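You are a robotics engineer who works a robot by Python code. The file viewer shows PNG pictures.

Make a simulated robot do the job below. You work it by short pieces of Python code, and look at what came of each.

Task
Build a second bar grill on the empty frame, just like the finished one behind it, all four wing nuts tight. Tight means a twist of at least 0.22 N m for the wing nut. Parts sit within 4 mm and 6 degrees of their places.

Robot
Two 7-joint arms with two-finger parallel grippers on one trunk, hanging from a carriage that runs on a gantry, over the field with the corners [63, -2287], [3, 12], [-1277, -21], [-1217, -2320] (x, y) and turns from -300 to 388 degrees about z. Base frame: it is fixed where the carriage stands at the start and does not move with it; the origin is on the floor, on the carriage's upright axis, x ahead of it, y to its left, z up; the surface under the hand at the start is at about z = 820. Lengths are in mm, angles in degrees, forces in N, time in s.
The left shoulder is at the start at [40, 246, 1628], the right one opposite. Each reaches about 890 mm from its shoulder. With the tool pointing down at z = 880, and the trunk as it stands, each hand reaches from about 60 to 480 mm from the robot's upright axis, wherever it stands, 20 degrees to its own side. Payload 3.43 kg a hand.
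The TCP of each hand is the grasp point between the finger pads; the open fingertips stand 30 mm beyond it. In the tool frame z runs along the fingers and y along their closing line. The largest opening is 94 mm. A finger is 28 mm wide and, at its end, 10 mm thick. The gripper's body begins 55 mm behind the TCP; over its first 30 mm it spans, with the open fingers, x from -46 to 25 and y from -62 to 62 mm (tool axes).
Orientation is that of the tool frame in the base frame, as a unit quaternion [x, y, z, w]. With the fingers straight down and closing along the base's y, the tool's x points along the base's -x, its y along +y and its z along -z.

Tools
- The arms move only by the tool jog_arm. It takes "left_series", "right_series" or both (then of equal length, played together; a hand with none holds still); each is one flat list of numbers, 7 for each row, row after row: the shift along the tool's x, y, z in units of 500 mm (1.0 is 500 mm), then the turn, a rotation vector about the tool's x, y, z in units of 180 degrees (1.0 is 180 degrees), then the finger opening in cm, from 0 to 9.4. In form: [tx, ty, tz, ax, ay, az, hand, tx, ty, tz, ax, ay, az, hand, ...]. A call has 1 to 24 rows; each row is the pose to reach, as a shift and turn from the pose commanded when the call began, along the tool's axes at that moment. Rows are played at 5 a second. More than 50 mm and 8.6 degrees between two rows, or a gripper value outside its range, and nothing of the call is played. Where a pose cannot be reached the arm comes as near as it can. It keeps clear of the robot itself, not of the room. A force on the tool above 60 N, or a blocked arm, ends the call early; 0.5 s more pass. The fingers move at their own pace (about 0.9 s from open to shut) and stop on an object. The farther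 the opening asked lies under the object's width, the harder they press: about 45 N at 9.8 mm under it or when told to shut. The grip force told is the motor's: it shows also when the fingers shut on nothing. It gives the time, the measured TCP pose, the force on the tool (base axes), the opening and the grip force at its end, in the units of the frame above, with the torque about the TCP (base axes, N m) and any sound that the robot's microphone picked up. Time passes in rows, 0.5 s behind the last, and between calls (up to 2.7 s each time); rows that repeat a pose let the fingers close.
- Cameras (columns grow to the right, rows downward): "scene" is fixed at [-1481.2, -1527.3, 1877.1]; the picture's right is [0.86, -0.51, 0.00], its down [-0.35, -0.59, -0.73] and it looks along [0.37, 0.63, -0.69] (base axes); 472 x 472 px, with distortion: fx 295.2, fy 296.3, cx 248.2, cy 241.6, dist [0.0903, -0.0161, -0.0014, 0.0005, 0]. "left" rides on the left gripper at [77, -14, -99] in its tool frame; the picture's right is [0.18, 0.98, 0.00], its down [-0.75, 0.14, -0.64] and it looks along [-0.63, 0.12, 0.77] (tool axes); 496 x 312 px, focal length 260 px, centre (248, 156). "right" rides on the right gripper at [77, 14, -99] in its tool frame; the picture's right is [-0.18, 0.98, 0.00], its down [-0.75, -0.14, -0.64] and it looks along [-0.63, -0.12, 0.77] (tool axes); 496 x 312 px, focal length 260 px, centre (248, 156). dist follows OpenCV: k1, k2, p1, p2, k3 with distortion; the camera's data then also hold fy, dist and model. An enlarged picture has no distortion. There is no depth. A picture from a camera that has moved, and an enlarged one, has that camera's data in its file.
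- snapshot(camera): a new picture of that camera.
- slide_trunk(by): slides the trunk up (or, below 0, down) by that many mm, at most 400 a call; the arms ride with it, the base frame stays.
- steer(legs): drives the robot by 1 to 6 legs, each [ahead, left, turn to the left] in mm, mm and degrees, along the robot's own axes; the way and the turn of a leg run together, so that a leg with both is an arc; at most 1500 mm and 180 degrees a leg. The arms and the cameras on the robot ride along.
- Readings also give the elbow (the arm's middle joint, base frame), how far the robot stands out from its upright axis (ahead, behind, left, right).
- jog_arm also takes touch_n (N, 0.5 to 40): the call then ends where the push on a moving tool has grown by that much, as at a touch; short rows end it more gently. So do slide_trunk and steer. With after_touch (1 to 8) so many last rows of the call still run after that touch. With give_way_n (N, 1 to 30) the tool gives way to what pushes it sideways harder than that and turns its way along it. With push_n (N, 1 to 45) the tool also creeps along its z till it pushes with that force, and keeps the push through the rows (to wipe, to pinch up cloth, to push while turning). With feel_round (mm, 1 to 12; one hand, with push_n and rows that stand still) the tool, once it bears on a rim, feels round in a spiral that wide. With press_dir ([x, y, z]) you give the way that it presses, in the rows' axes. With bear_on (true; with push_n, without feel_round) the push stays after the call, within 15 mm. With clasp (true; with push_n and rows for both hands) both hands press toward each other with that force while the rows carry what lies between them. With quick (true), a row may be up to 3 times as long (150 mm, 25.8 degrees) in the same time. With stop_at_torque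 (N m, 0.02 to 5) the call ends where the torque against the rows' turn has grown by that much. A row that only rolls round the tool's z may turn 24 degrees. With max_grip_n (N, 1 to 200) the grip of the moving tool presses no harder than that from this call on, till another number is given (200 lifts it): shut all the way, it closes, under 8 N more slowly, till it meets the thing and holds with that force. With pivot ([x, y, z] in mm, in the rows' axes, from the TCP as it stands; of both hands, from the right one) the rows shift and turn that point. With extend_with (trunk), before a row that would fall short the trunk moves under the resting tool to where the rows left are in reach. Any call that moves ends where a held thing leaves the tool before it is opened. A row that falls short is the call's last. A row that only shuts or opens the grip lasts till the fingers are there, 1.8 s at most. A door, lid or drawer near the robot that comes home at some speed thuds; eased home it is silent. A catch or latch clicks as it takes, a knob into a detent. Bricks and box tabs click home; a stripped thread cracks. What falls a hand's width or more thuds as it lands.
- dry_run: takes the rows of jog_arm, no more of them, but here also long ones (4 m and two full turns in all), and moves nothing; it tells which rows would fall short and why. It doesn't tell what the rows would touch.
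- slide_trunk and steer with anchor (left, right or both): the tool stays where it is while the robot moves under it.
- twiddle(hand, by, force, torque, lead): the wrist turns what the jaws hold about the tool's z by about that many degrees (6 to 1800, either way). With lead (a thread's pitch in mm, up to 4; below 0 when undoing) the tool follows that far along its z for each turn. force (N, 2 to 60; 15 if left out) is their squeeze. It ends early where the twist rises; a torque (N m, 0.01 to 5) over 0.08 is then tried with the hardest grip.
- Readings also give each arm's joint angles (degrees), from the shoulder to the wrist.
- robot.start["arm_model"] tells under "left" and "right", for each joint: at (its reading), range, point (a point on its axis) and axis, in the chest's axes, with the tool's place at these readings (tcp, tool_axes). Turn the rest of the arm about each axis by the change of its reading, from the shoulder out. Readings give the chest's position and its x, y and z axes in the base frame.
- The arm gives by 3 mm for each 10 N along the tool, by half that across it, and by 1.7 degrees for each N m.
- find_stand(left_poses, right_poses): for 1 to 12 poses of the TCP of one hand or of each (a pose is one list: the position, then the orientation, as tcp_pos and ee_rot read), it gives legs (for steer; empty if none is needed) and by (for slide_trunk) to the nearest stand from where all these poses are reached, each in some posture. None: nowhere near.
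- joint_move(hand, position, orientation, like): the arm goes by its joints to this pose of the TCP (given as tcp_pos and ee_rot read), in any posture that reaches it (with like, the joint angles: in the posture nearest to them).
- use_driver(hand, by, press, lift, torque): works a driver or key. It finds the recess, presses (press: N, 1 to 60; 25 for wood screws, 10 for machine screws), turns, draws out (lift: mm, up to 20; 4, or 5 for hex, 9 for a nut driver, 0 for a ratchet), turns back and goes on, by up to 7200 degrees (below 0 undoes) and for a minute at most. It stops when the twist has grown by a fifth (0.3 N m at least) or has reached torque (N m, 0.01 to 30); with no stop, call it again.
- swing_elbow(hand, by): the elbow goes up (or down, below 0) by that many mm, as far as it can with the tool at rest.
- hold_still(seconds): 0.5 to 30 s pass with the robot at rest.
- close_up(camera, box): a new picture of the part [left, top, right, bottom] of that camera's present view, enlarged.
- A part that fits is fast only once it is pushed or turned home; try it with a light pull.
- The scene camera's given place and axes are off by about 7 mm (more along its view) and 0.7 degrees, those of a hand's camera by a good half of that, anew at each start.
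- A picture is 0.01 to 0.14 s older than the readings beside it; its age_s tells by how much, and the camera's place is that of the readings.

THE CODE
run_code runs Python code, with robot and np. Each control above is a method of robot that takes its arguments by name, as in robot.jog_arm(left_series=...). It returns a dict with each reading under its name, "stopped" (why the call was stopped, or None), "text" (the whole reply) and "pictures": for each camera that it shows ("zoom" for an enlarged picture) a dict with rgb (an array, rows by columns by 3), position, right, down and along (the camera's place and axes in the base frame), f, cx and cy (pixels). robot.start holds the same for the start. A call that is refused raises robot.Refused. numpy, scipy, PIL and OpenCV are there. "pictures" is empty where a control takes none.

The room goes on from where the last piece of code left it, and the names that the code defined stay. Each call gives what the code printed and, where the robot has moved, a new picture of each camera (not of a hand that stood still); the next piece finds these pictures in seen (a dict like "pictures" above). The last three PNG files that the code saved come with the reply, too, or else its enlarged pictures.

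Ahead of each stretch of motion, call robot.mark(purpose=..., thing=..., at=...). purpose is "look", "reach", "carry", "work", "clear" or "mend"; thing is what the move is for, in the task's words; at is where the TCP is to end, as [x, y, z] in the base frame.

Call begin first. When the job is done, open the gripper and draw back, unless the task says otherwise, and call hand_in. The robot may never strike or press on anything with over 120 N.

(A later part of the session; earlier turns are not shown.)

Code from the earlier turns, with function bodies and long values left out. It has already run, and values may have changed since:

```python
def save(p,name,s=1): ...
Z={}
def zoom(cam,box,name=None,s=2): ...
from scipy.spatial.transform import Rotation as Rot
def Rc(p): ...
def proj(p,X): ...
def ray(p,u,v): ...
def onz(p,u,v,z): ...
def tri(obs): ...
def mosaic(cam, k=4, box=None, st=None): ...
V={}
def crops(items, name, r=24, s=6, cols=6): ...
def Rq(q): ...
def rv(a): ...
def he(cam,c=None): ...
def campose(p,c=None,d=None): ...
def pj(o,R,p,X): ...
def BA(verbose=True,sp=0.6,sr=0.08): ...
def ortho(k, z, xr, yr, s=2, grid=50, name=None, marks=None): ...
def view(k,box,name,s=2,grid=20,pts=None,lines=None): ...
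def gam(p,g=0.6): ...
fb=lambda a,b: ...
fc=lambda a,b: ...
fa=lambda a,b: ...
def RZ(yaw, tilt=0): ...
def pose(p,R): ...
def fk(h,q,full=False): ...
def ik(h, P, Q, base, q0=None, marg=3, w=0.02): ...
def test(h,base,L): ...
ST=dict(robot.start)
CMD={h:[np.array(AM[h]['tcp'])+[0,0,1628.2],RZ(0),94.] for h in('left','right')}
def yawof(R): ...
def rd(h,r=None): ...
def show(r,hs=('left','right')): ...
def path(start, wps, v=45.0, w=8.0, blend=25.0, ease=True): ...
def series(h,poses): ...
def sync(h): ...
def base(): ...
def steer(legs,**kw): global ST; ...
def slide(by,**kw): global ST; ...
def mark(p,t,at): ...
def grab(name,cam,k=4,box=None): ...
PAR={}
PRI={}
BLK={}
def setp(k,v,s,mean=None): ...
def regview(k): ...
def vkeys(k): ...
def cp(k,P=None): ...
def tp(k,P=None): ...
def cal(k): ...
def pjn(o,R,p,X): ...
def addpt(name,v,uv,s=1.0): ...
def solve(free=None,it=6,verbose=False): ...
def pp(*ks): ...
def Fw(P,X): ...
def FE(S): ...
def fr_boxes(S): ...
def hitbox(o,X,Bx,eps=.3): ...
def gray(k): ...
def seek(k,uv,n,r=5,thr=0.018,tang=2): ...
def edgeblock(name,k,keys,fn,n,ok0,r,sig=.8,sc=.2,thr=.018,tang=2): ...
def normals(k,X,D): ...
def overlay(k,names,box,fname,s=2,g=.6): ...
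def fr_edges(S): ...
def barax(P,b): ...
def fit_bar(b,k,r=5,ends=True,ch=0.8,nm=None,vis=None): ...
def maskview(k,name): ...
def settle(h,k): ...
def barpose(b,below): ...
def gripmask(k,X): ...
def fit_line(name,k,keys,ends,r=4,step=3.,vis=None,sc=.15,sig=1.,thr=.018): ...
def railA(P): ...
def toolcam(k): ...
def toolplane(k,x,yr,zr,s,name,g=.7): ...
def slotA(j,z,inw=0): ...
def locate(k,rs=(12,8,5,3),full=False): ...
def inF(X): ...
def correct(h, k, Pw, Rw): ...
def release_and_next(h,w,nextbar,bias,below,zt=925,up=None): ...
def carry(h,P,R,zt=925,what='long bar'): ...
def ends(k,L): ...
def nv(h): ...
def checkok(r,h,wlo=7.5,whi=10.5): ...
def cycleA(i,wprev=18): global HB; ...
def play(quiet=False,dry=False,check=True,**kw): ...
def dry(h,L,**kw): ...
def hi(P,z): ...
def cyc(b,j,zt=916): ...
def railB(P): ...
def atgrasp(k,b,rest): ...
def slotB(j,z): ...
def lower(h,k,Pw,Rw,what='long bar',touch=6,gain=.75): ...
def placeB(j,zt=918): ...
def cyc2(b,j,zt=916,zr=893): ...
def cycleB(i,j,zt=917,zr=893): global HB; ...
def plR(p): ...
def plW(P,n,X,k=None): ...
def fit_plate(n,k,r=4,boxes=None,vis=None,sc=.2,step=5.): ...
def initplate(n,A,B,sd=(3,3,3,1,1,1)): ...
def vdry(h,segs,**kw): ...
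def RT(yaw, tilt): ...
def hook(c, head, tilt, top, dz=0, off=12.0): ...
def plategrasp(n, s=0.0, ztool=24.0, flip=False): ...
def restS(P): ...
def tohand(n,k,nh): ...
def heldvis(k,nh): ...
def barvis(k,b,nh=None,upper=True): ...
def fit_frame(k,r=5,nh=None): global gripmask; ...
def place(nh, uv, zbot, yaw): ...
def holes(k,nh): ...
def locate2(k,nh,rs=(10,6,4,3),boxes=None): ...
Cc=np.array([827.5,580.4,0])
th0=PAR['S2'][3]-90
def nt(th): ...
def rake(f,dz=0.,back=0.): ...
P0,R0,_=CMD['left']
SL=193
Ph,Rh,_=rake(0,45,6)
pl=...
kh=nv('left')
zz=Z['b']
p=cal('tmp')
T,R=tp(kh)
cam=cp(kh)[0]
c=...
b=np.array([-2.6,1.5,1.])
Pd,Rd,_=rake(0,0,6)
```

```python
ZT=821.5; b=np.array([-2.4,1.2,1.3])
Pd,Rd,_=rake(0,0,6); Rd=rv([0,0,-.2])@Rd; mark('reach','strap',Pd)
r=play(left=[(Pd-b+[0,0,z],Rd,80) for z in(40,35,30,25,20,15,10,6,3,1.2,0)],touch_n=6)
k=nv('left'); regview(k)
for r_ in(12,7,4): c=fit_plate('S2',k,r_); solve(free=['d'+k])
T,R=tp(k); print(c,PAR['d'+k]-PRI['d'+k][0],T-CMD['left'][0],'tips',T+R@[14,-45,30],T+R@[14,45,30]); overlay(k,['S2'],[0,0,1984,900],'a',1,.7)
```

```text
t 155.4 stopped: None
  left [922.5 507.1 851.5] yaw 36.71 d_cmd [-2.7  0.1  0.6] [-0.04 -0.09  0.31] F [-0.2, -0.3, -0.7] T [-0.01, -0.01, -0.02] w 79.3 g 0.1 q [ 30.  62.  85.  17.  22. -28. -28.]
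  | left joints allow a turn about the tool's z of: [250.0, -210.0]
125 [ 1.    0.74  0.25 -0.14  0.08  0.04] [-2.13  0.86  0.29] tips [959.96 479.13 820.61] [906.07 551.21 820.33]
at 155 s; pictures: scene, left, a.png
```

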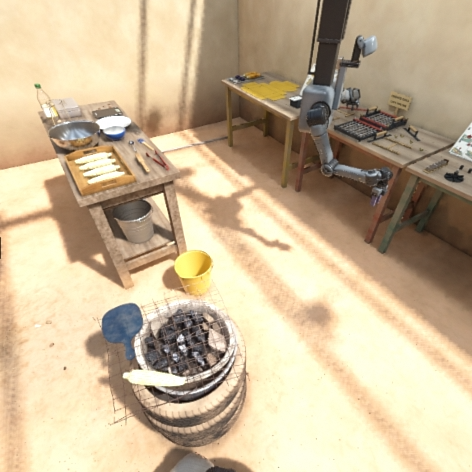

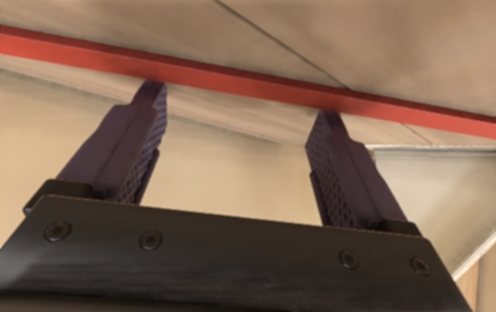

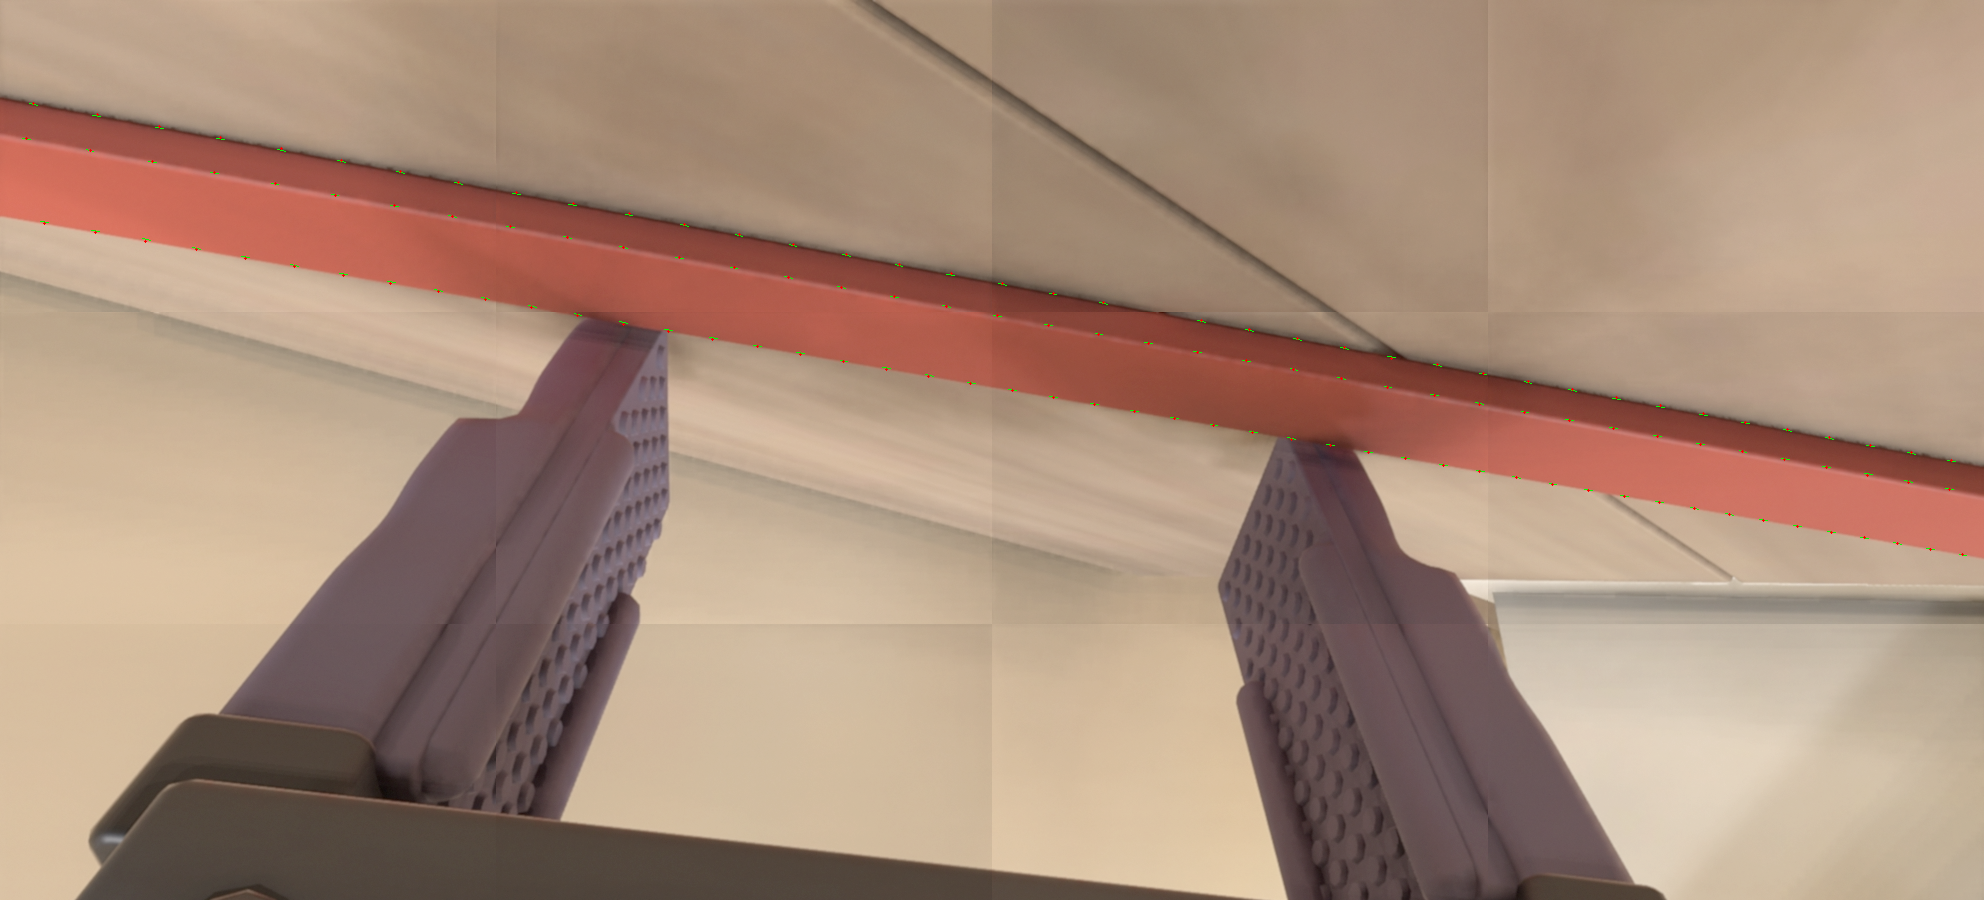

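```python
def rrow(*a):
    P,R,_=rake(*a); return (P-b,rv([0,0,-.2])@R,80)
mark('carry','strap',rake(1)[0])
r=play(left=[rrow(0,0,3),rrow(0,0,0)]+[rrow(f) for f in np.arange(.04,.41,.045)],touch_n=12)
k=nv('left'); regview(k); T,R=tp(k); print('tips',T+R@[14,-45,30],T+R@[14,45,30],ST['left_elbow'])
f=.4; c=rake(f)[2]; setp('S3',[c[0],c[1],824.7,th0+(1.5-th0)*f+90,0,0],[8,8,.2,4,.05,.05])
def outline(k,n,name,box,s=1):
    a,w=PAR['SS'][:2]; X=plW(PAR,n,[[u,v,0] for u,v in[*[(u,w) for u in np.linspace(-a,a,20)],*[(u,-w) for u in np.linspace(a,-a,20)],(-a,w)]],k)
    view(k,box,name,s,0,lines=[proj(cal(k),X)])
outline(k,'S3','a',[0,0,1984,900],.8); grab('S5v','scene'); outline('S5v','S3','b',[200,80,640,330],3.5)
```

```text
t 158.1 stopped: None
  left [907.8 470.1 853.3] yaw 22.83 d_cmd [-2.21  1.5   0.72] [-0.05 -0.25  0.47] F [0.3, 1.4, 1.3] T [-0.04, -0.05, 0.02] w 79.3 g 0.1 q [ 29.  55.  86.  35.  23. -51. -42.]
  | left joints allow a turn about the tool's z of: [300.0, -320.0]
tips [931.16 430.43 821.45] [896.3  513.4  821.18] [510.7, 218.2, 1041.6]
at 158 s; pictures: scene, left, a.png, b.png
```

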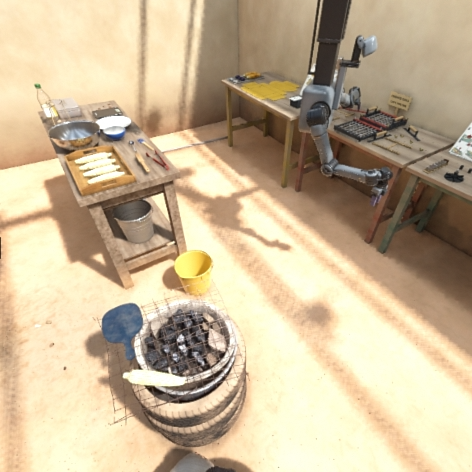

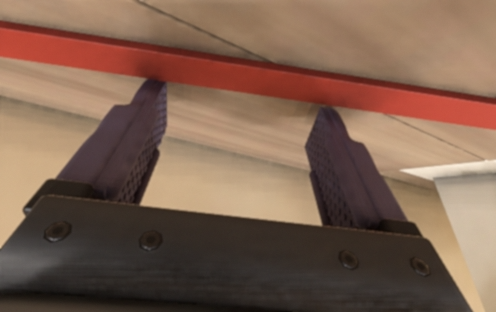

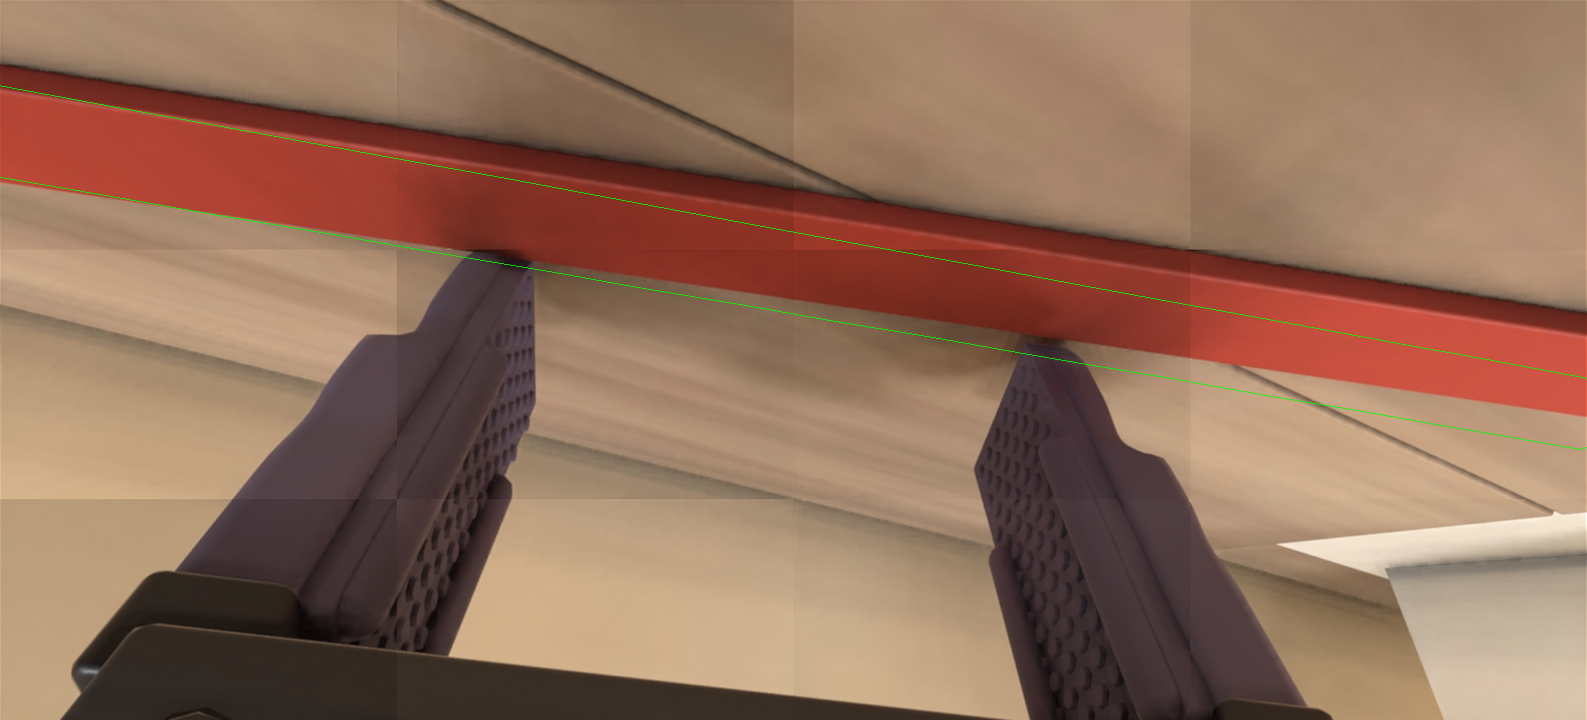

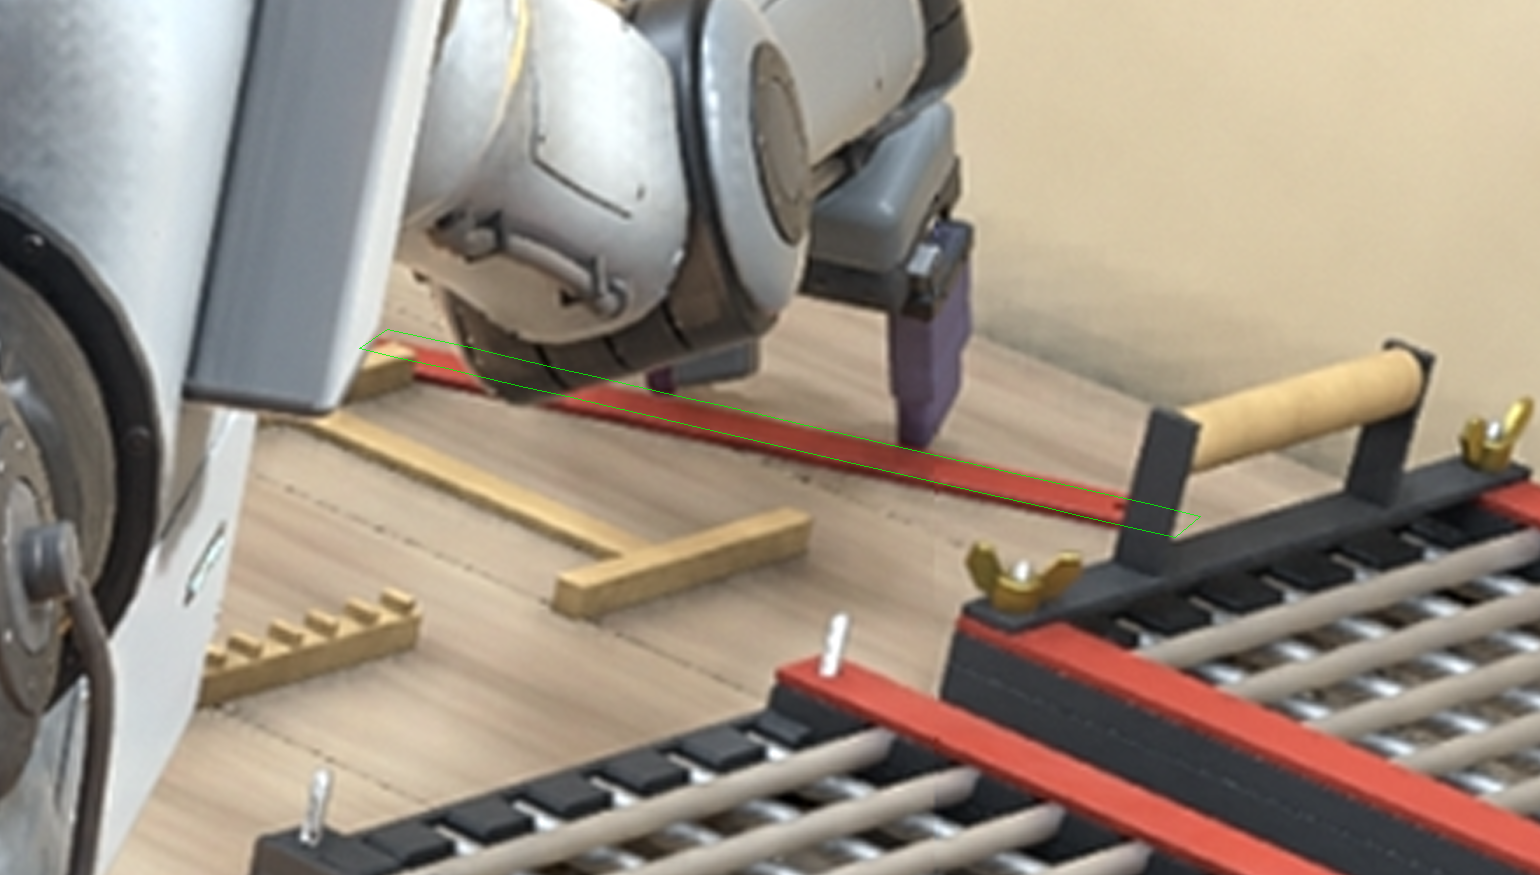

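```python
kc=k; p=cal(kc); e1=onz(p,0,90/.8,824.7); e2=onz(p,1586/.8,336/.8,824.7); e3=onz(p,0,182/.8,824.7); e4=onz(p,1586/.8,416/.8,824.7); print(e1,e2,e3,e4)
hd=np.degrees(np.arctan2(*(e2-e1+e4-e3)[1::-1])); h_=onz(cal('S5v'),200+1128/3.5,80+506/3.5,824.7); print(hd,h_)
n,t=nt(hd-90); c=h_+t*135.1; c=c+n*(((e1+e2+e3+e4)/4-c)@n)
setp('S3',[c[0],c[1],824.7,hd,0,0],[8,8,.2,4,.05,.05])
for r_ in(10,6,3): cc=[fit_plate('S3',kc,r_),fit_plate('S3','S5v',2.5,vis=lambda X:(X-c)@t<20)]; solve(free=['S3','d'+kc])
pp('S3'); n,t=nt(PAR['S3'][3]-90); c=PAR['S3'][:3]*[1,1,0]; print('gap to corner',(c-Cc)@n-11.9,'s of corner',(Cc-c)@t,'plan',rake(.4)[2],th0+(1.5-th0)*.4+90)
T,R=tp(kc)
for y in(-45,45): e=T+R@[14,y,30]-c; print('tip n,s',e@n,e@t)
print('gap to inner corner',(c-[828.8,568,0])@n-11.9)
outline('S5v','S3','b',[260,130,560,270],5)
```

```text
[928.41 371.72 824.7 ] [839.99 555.27 824.7 ] [957.42 365.32 824.7 ] [849.75 588.39 824.7 ]
115.74628617176425 [953.59 355.67 824.7 ]
S3 [891.41 475.8  824.83 115.77   0.     0.01] +- [0.72 1.29 0.16 0.16 0.05 0.05]
gap to corner 0.18036755953929884 s of corner 121.98545028840141 plan [900.75 466.95   0.  ] 112.56234472912513
tip n,s 16.35039636887456 -58.149716323387764
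tip n,s 21.00906909694533 31.72913831169507
gap to inner corner 4.400157029400843
at 158 s; pictures: b.png
```

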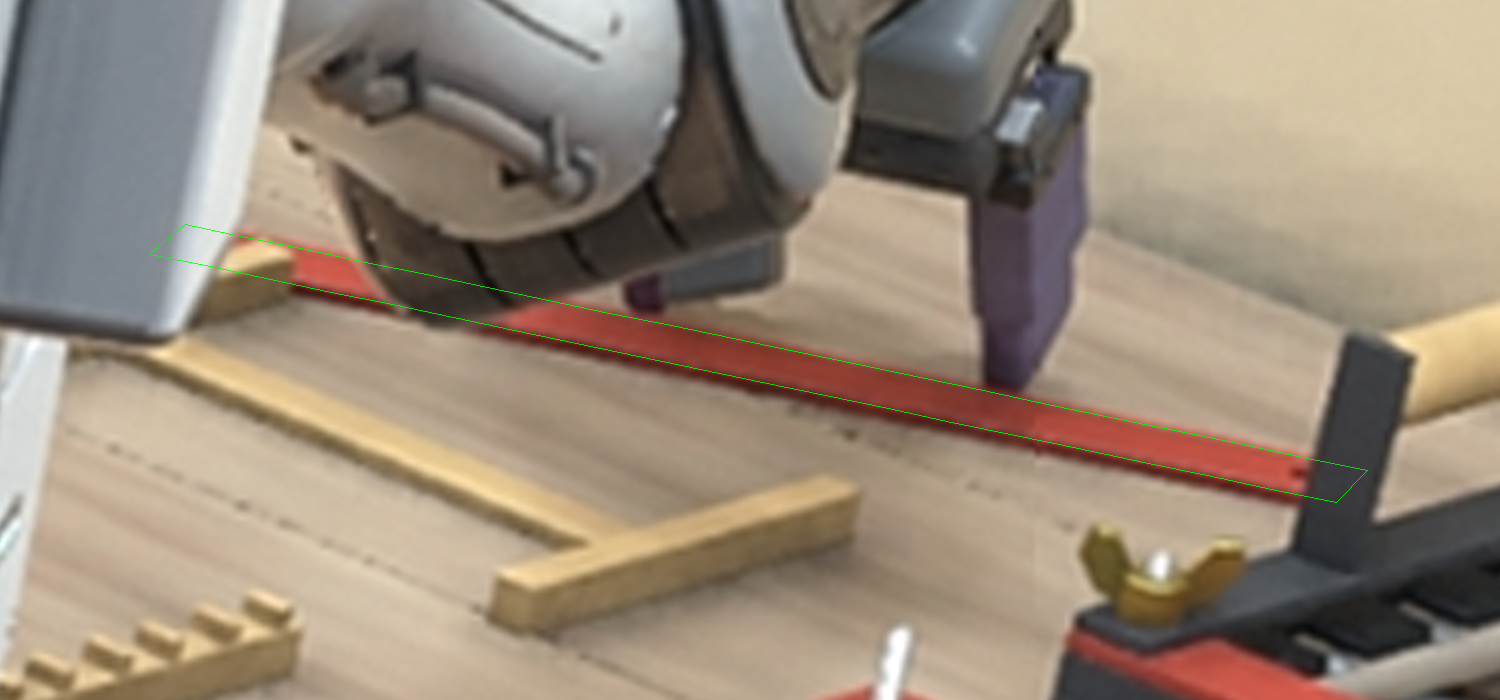

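```python
def rake2(g,dz=0.,back=0.):
    th=25.8+(4.2-25.8)*g; n,t=nt(th); tilt=37+(25-37)*g
    dn=max(Cc@n,np.array([828.8,568,0])@n)-Cc@n
    e=Cc+n*(dn+23.8+1.6+3.2*np.tan(np.radians(tilt))+back)-t*(180+27*g); e[2]=ZT+dz
    R=RT(th-3,-tilt); return e-R@[14,-45,30.],R
def r2(*a):
    P,R=rake2(*a); return (P-b,rv([0,0,-.3])@R,80)
print(r2(0)[0],CMD['left'][0],r2(1)[0])
mark('carry','strap',rake2(1)[0])
r=play(left=[r2(g) for g in np.linspace(0,1,16)[1:]],touch_n=10)
k=nv('left'); regview(k); T,R=tp(k); print('tips',T+R@[14,-45,30],T+R@[14,45,30],ST['left_elbow'])
setp('S4',[849.5,447,824.7,94.2,0,0],[8,8,.2,4,.05,.05])
outline(k,'S4','a',[0,0,1984,900],.8); grab('S6v','scene'); outline('S6v','S4','b',[260,130,560,270],5)
```

```text
[909.51 468.07 852.58] [910.01 468.6  852.58] [871.33 419.74 853.31]
t 161.4 stopped: None
  left [869.1 419.2 856.6] yaw 1.17 d_cmd [-2.23 -0.54  3.29] [-0.02 -0.18  0.27] F [0.7, -0.2, 1.0] T [0.02, -0.02, 0.0] w 79.3 g 0.1 q [ 24.  50.  82.  48.  21. -77. -54.]
  | left joints allow a turn about the tool's z of: [260.0, -360.0]
tips [868.86 374.47 822.92] [866.96 464.45 822.89] [495.0, 211.4, 1009.3]
at 161 s; pictures: scene, left, a.png, b.png
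```

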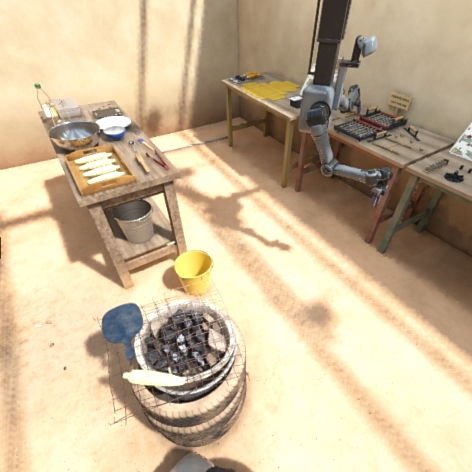

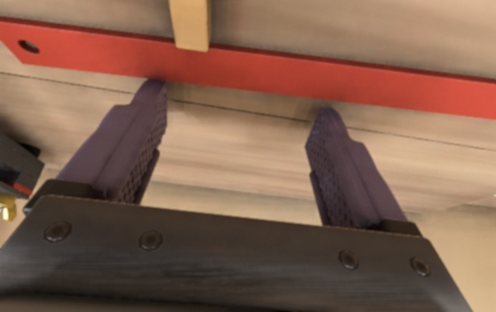

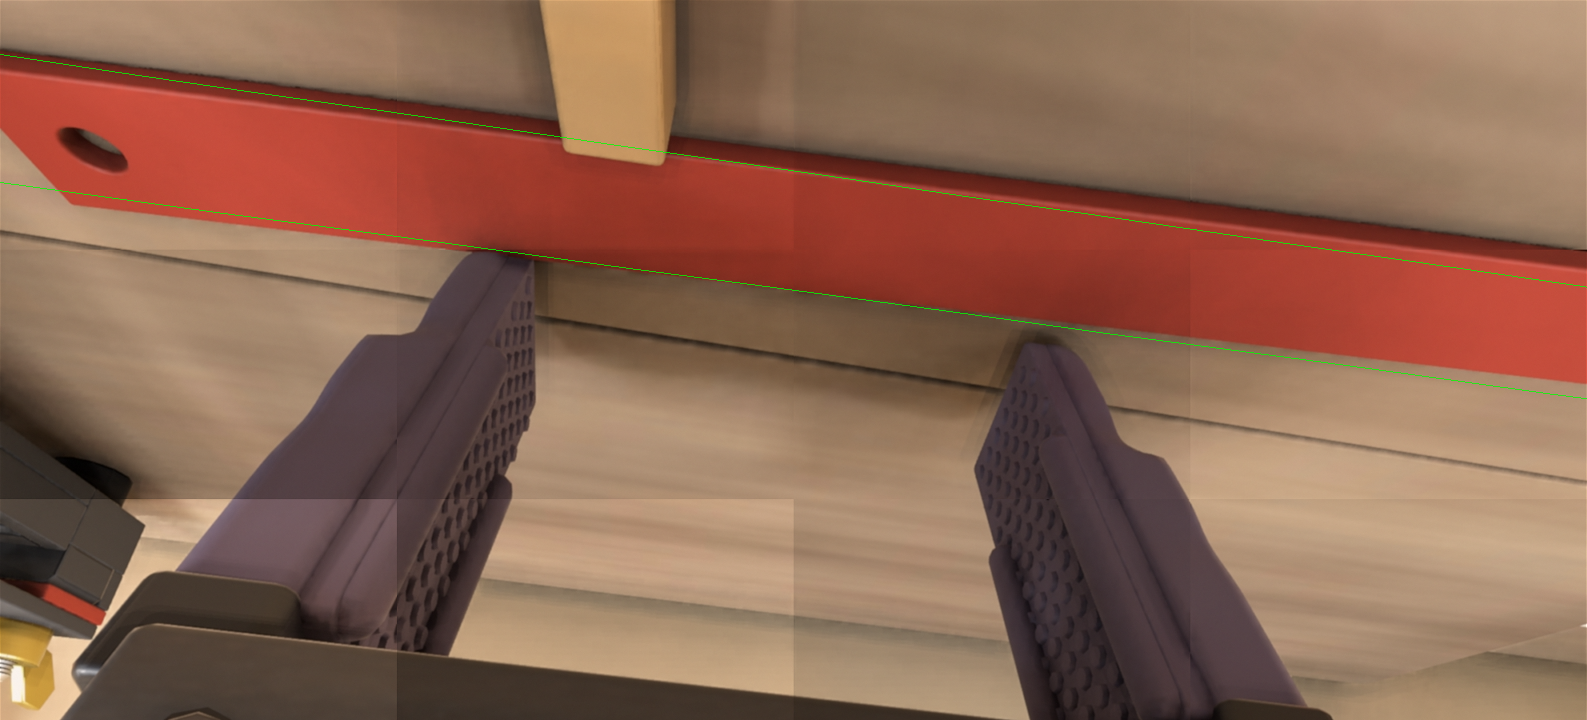

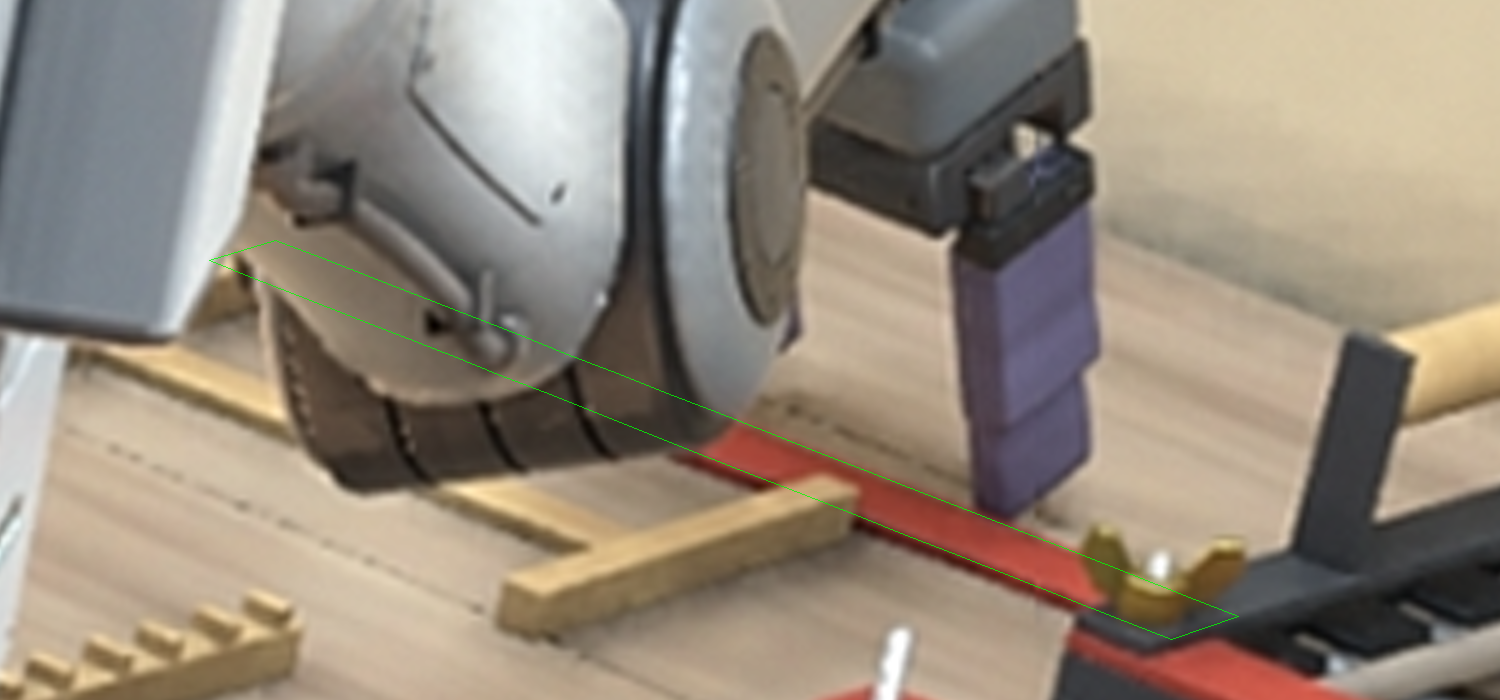

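```python
kc=k; p=cal(kc); h_=onz(p,92/.8,150/.8,824.7); e2=onz(p,1586/.8,271/.8,824.7); e4=onz(p,1586/.8,383/.8,824.7); hd=np.degrees(np.arctan2(*((e2+e4)/2-h_)[1::-1])); print(h_,e2,e4,hd)
n,t=nt(hd-90); c=h_+t*135.1; setp('S4',[c[0],c[1],824.7,hd,0,0],[8,8,.2,4,.05,.05])
print('rest rail end now',onz(p,565/.8,152/.8,832.6),onz(p,664/.8,165/.8,832.6),'before',restS(PAR)[1])
for r_ in(12,8,5,3): cc=[fit_plate('S4',kc,r_),fit_line('restS',kc,['KS'],restS,r_,step=2)]; solve(free=['S4','d'+kc])
print(cc,PAR['d'+kc]-PRI['d'+kc][0]); pp('S4'); overlay(kc,['S4','restS'],[0,0,1984,700],'a',1,.8)
T,R=tp(kc); print('tips',T+R@[14,-45,30],T+R@[14,45,30],T-CMD['left'][0])
for s in(-80,-90,-100):
    P,R=plategrasp('S4',s,26.8); print(s,P,yawof(R),*ik('left',P,R,(0,0,-54.1,1184.6),q0=[27,62,60,24,15,-89,-122]))
    dry('left',[(CMD['left'][0]+[4,0,25],CMD['left'][1]),(P+[0,0,45],R),(P,R),(P+[0,0,30],R)])
```

```text
[861.21 320.37 824.7 ] [829.04 524.65 824.7 ] [849.99 550.27 824.7 ] 95.7077996158231
rest rail end now [836.64 387.59 832.6 ] [835.56 399.31 832.6 ] before [array([837.62, 387.87, 832.24]), array([837.32, 399.96, 832.24])]
[134, 9] [ 0.01 -0.21 -0.74  0.02  0.    0.01]
S4 [846.57 455.87 824.89  95.69   0.02  -0.  ] +- [0.46 0.29 0.18 0.12 0.05 0.05]
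tips [868.87 374.27 822.17] [866.96 464.25 822.17] [-3.5  -0.49  1.97]
-80 [854.5  376.28 851.71] -84.31216673917535 [  33.56   64.49   54.44   18.     12.92  -86.88 -118.61] 0.0 [ 528.21  230.31 1092.18]
every row is in reach {'stopped': None, 'every row is in reach': ''}
-90 [855.49 366.33 851.71] -84.31216673917535 [  31.82   62.04   55.15   22.64   14.04  -89.13 -118.7 ] 0.0 [ 526.07  223.99 1078.3 ]
every row is in reach {'stopped': None, 'every row is in reach': ''}
-100 [856.48 356.37 851.72] -84.31216673917535 [  30.86   60.15   55.24   26.05   14.41  -90.78 -118.13] 0.0 [ 524.29  218.55 1068.13]
every row is in reach {'stopped': None, 'every row is in reach': ''}
at 161 s; pictures: scene, a.png
```

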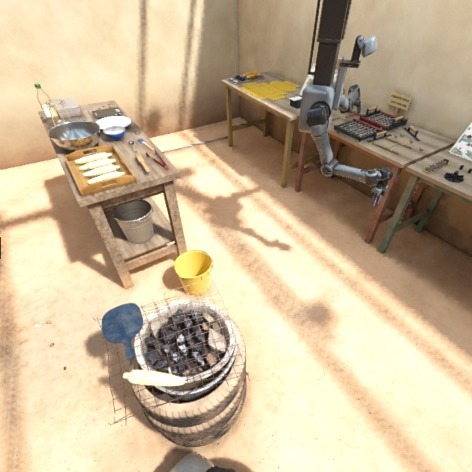

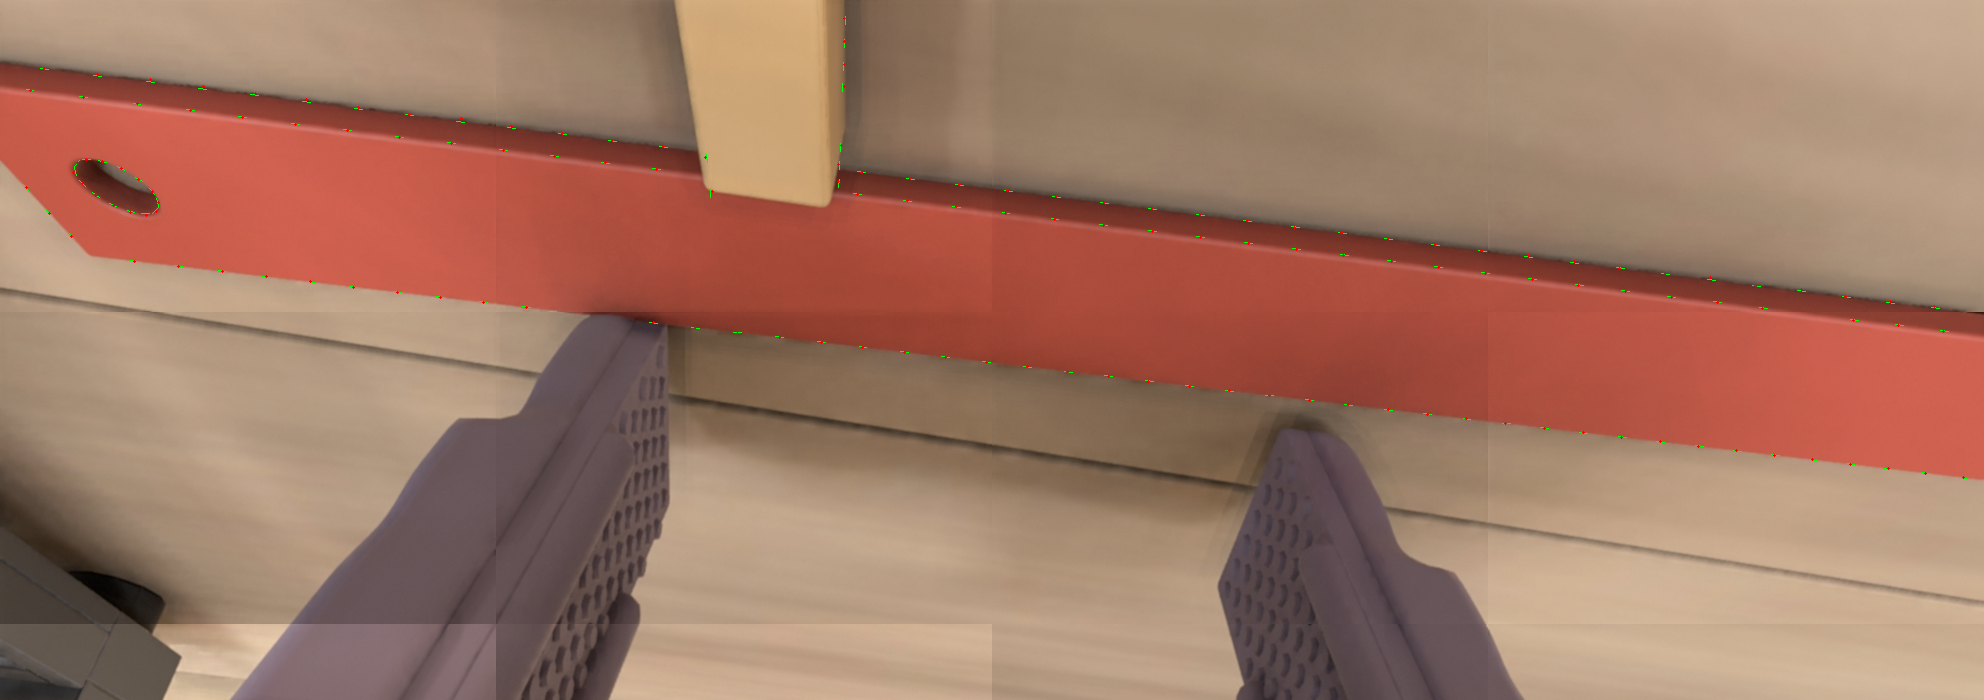

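```python
for q in [q for q in BLK if isinstance(q,tuple) and q[0]=='e' and q[1]=='restS' and q[2]==kc]: del BLK[q]
b=np.array([-2.6,.3,1.2]); P,R=plategrasp('S4',-90,26.8); R=RZ(yawof(R)-.1); P0,R0,_=CMD['left']; mark('reach','strap',P)
pl=path(CMD['left'],[(P0+[4,0,26],R0,76,14),(P-b+[0,0,36],R,38),(P-b+[0,0,4],R,38,11)],blend=10)
r=play(left=pl); print(ST['left_elbow'])
k=nv('left'); regview(k); kh=k
for r_ in(14,8,5,3): cc=fit_plate('S4',k,r_); solve(free=['S4','d'+k,'d'+kc])
T,R=tp(k); print(cc,PAR['d'+k]-PRI['d'+k][0],T-CMD['left'][0],np.degrees(Rot.from_matrix(R@CMD['left'][1].T).as_rotvec())); pp('S4'); tohand('S4',k,'S2h'); overlay(k,['S4'],[0,0,1984,1000],'a',1,.8)
```

```text
t 165.1 stopped: None
  left [854.1 366.4 853.7] yaw -84.16 d_cmd [-3.99  0.37 -0.81] [-0.09  0.24  0.25] F [0.5, -0.2, 0.2] T [0.04, -0.03, 0.01] w 38.2 g 0.1 q [ 26.  63.  61.  24. -13. -90. -95.]
  | left joints allow a turn about the tool's z of: [90.0, -300.0]
[519.6, 239.6, 1074.9]
63 [-0.33 -0.47  0.56 -0.03  0.    0.01] [-4.34 -0.24 -0.3 ] [-0.1  0.2  0.3]
S4 [846.9  456.69 824.78  95.64   0.01  -0.  ] +- [0.32 0.36 0.17 0.08 0.05 0.05]
in hand before closing [ 91.18  -2.62 -29.3 ] [-0.24 -0.08 -0.21]
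at 165 s; pictures: scene, left, a.png
```

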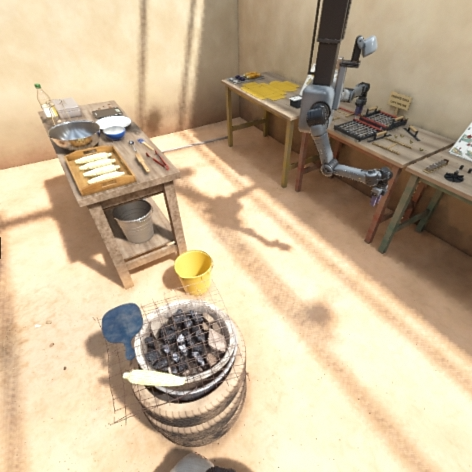

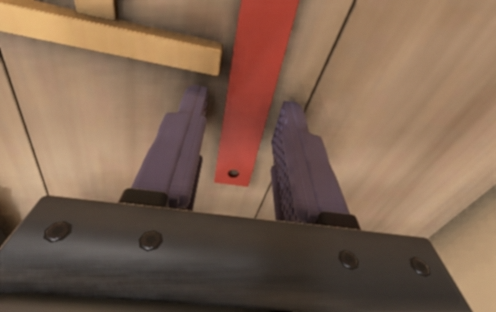

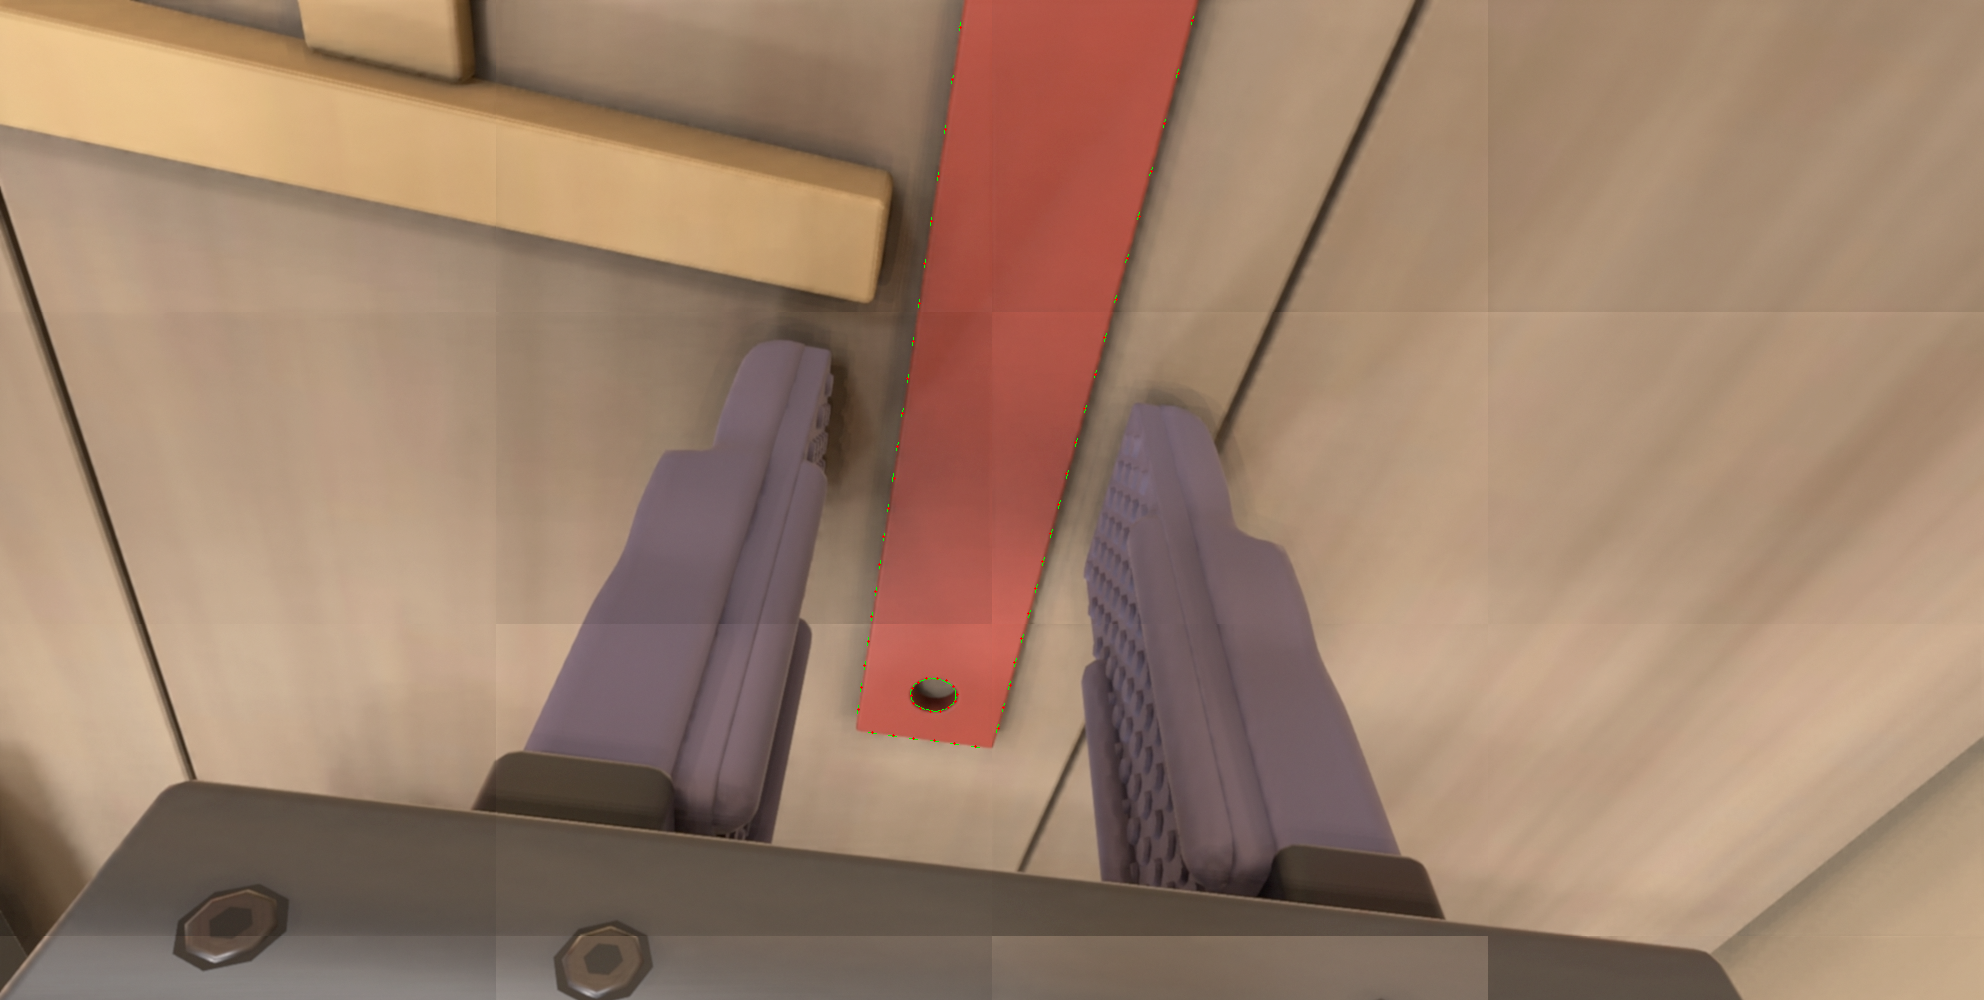

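```python
P0,R0,_=CMD['left']; d=np.array([1.8,0.2,0]); mark('reach','strap',P0+d-[0,0,3.6])
r=play(left=[(P0+d*min(1,z/2)-[0,0,z],R0,38) for z in(1.3,2.5,3.6)],touch_n=5)
k=nv('left'); regview(k)
for r_ in(10,6,3): cc=fit_plate('S4',k,r_); solve(free=['d'+k])
tohand('S4',k,'S2h'); print(tp(k)[0]-CMD['left'][0]); save(V[k],'a.png',.5)
```

```text
t 166.7 stopped: None
  left [858.8 367.8 851.3] yaw -84.09 d_cmd [-1.09  1.57  0.39] [-0.08  0.08  0.33] F [-0.4, -0.3, -0.7] T [0.04, -0.03, -0.02] w 38.2 g 0.2 q [ 30.  66.  57.  18. -11. -87. -97.]
  | left joints allow a turn about the tool's z of: [80.0, -290.0]
in hand before closing [ 90.03   0.58 -26.36] [-0.27 -0.16 -0.16]
[-3.07  1.06  0.48]
at 167 s; pictures: scene, left, a.png
```

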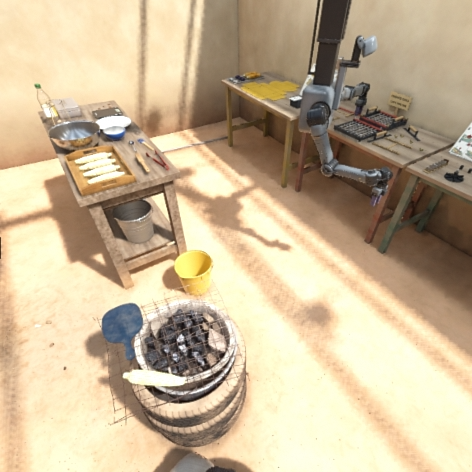

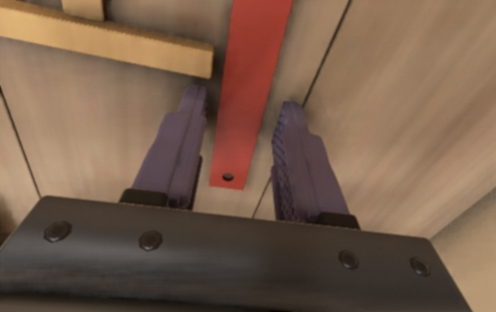

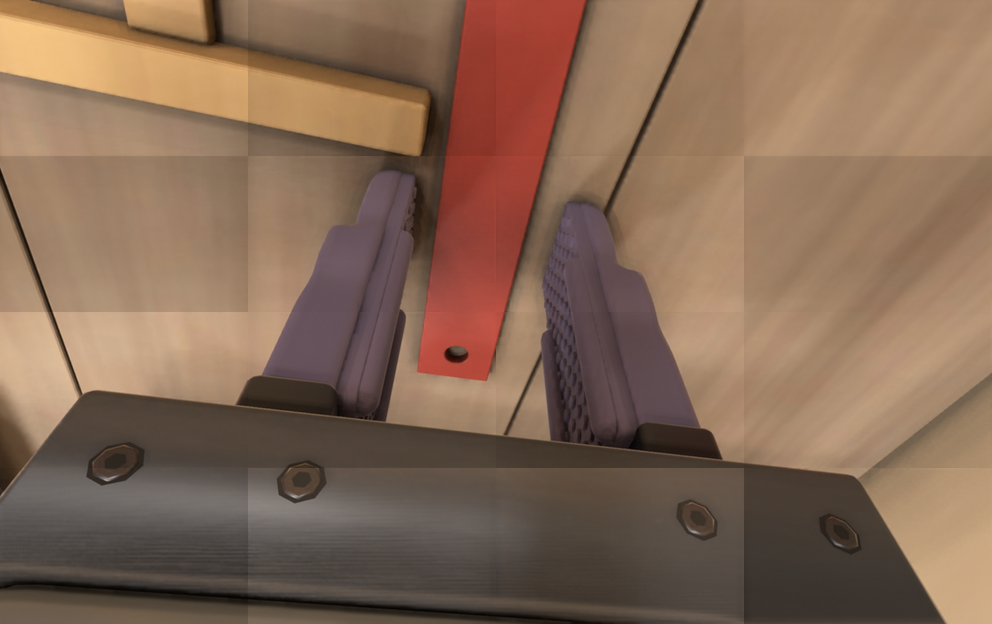

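```python
P0,R0,_=CMD['left']; P1=P0-[0,0,1.2]; mark('reach','strap',P1)
r=play(left=[(P1,R0,38)])
r=play(left=[(P1,R0,0)]); checkok(r,'left',20,25)
k=nv('left'); regview(k); setp('S2h',[90,0,-25.6,0,0,0],[3,1,2,.5,.5,.7])
for r_ in(14,8,5,3): cc=fit_plate('S2h',k,r_); solve(free=['S2h'])
pp('S2h'); overlay(k,['S2h'],[500,0,1500,900],'a',1,.8); kg=k
```

```text
t 167.2 stopped: None
  left [857.3 366.  849.5] yaw -84.09 d_cmd [-2.59 -0.23 -0.21] [-0.08  0.08  0.33] F [-0.8, -1.0, 1.8] T [-0.03, -0.03, -0.04] w 38.1 g 0.1 q [ 30.  65.  57.  18. -11. -87. -96.]
  | left joints allow a turn about the tool's z of: [80.0, -290.0]
t 168.0 stopped: None
  left [857.5 366.  849.6] yaw -84.25 d_cmd [-2.39 -0.23 -0.11] [-0.01  0.16  0.17] F [1.4, -0.2, -0.1] T [0.27, 0.04, -0.02] w 23.4 g 45.2 q [ 30.  65.  57.  18. -11. -87. -96.]
  | left joints allow a turn about the tool's z of: [80.0, -290.0]
S2h [ 90.95  -0.09 -25.13   0.02  -0.11   0.06] +- [0.69 0.12 0.63 0.09 0.37 0.65]
at 168 s; pictures: scene, left, a.png
```

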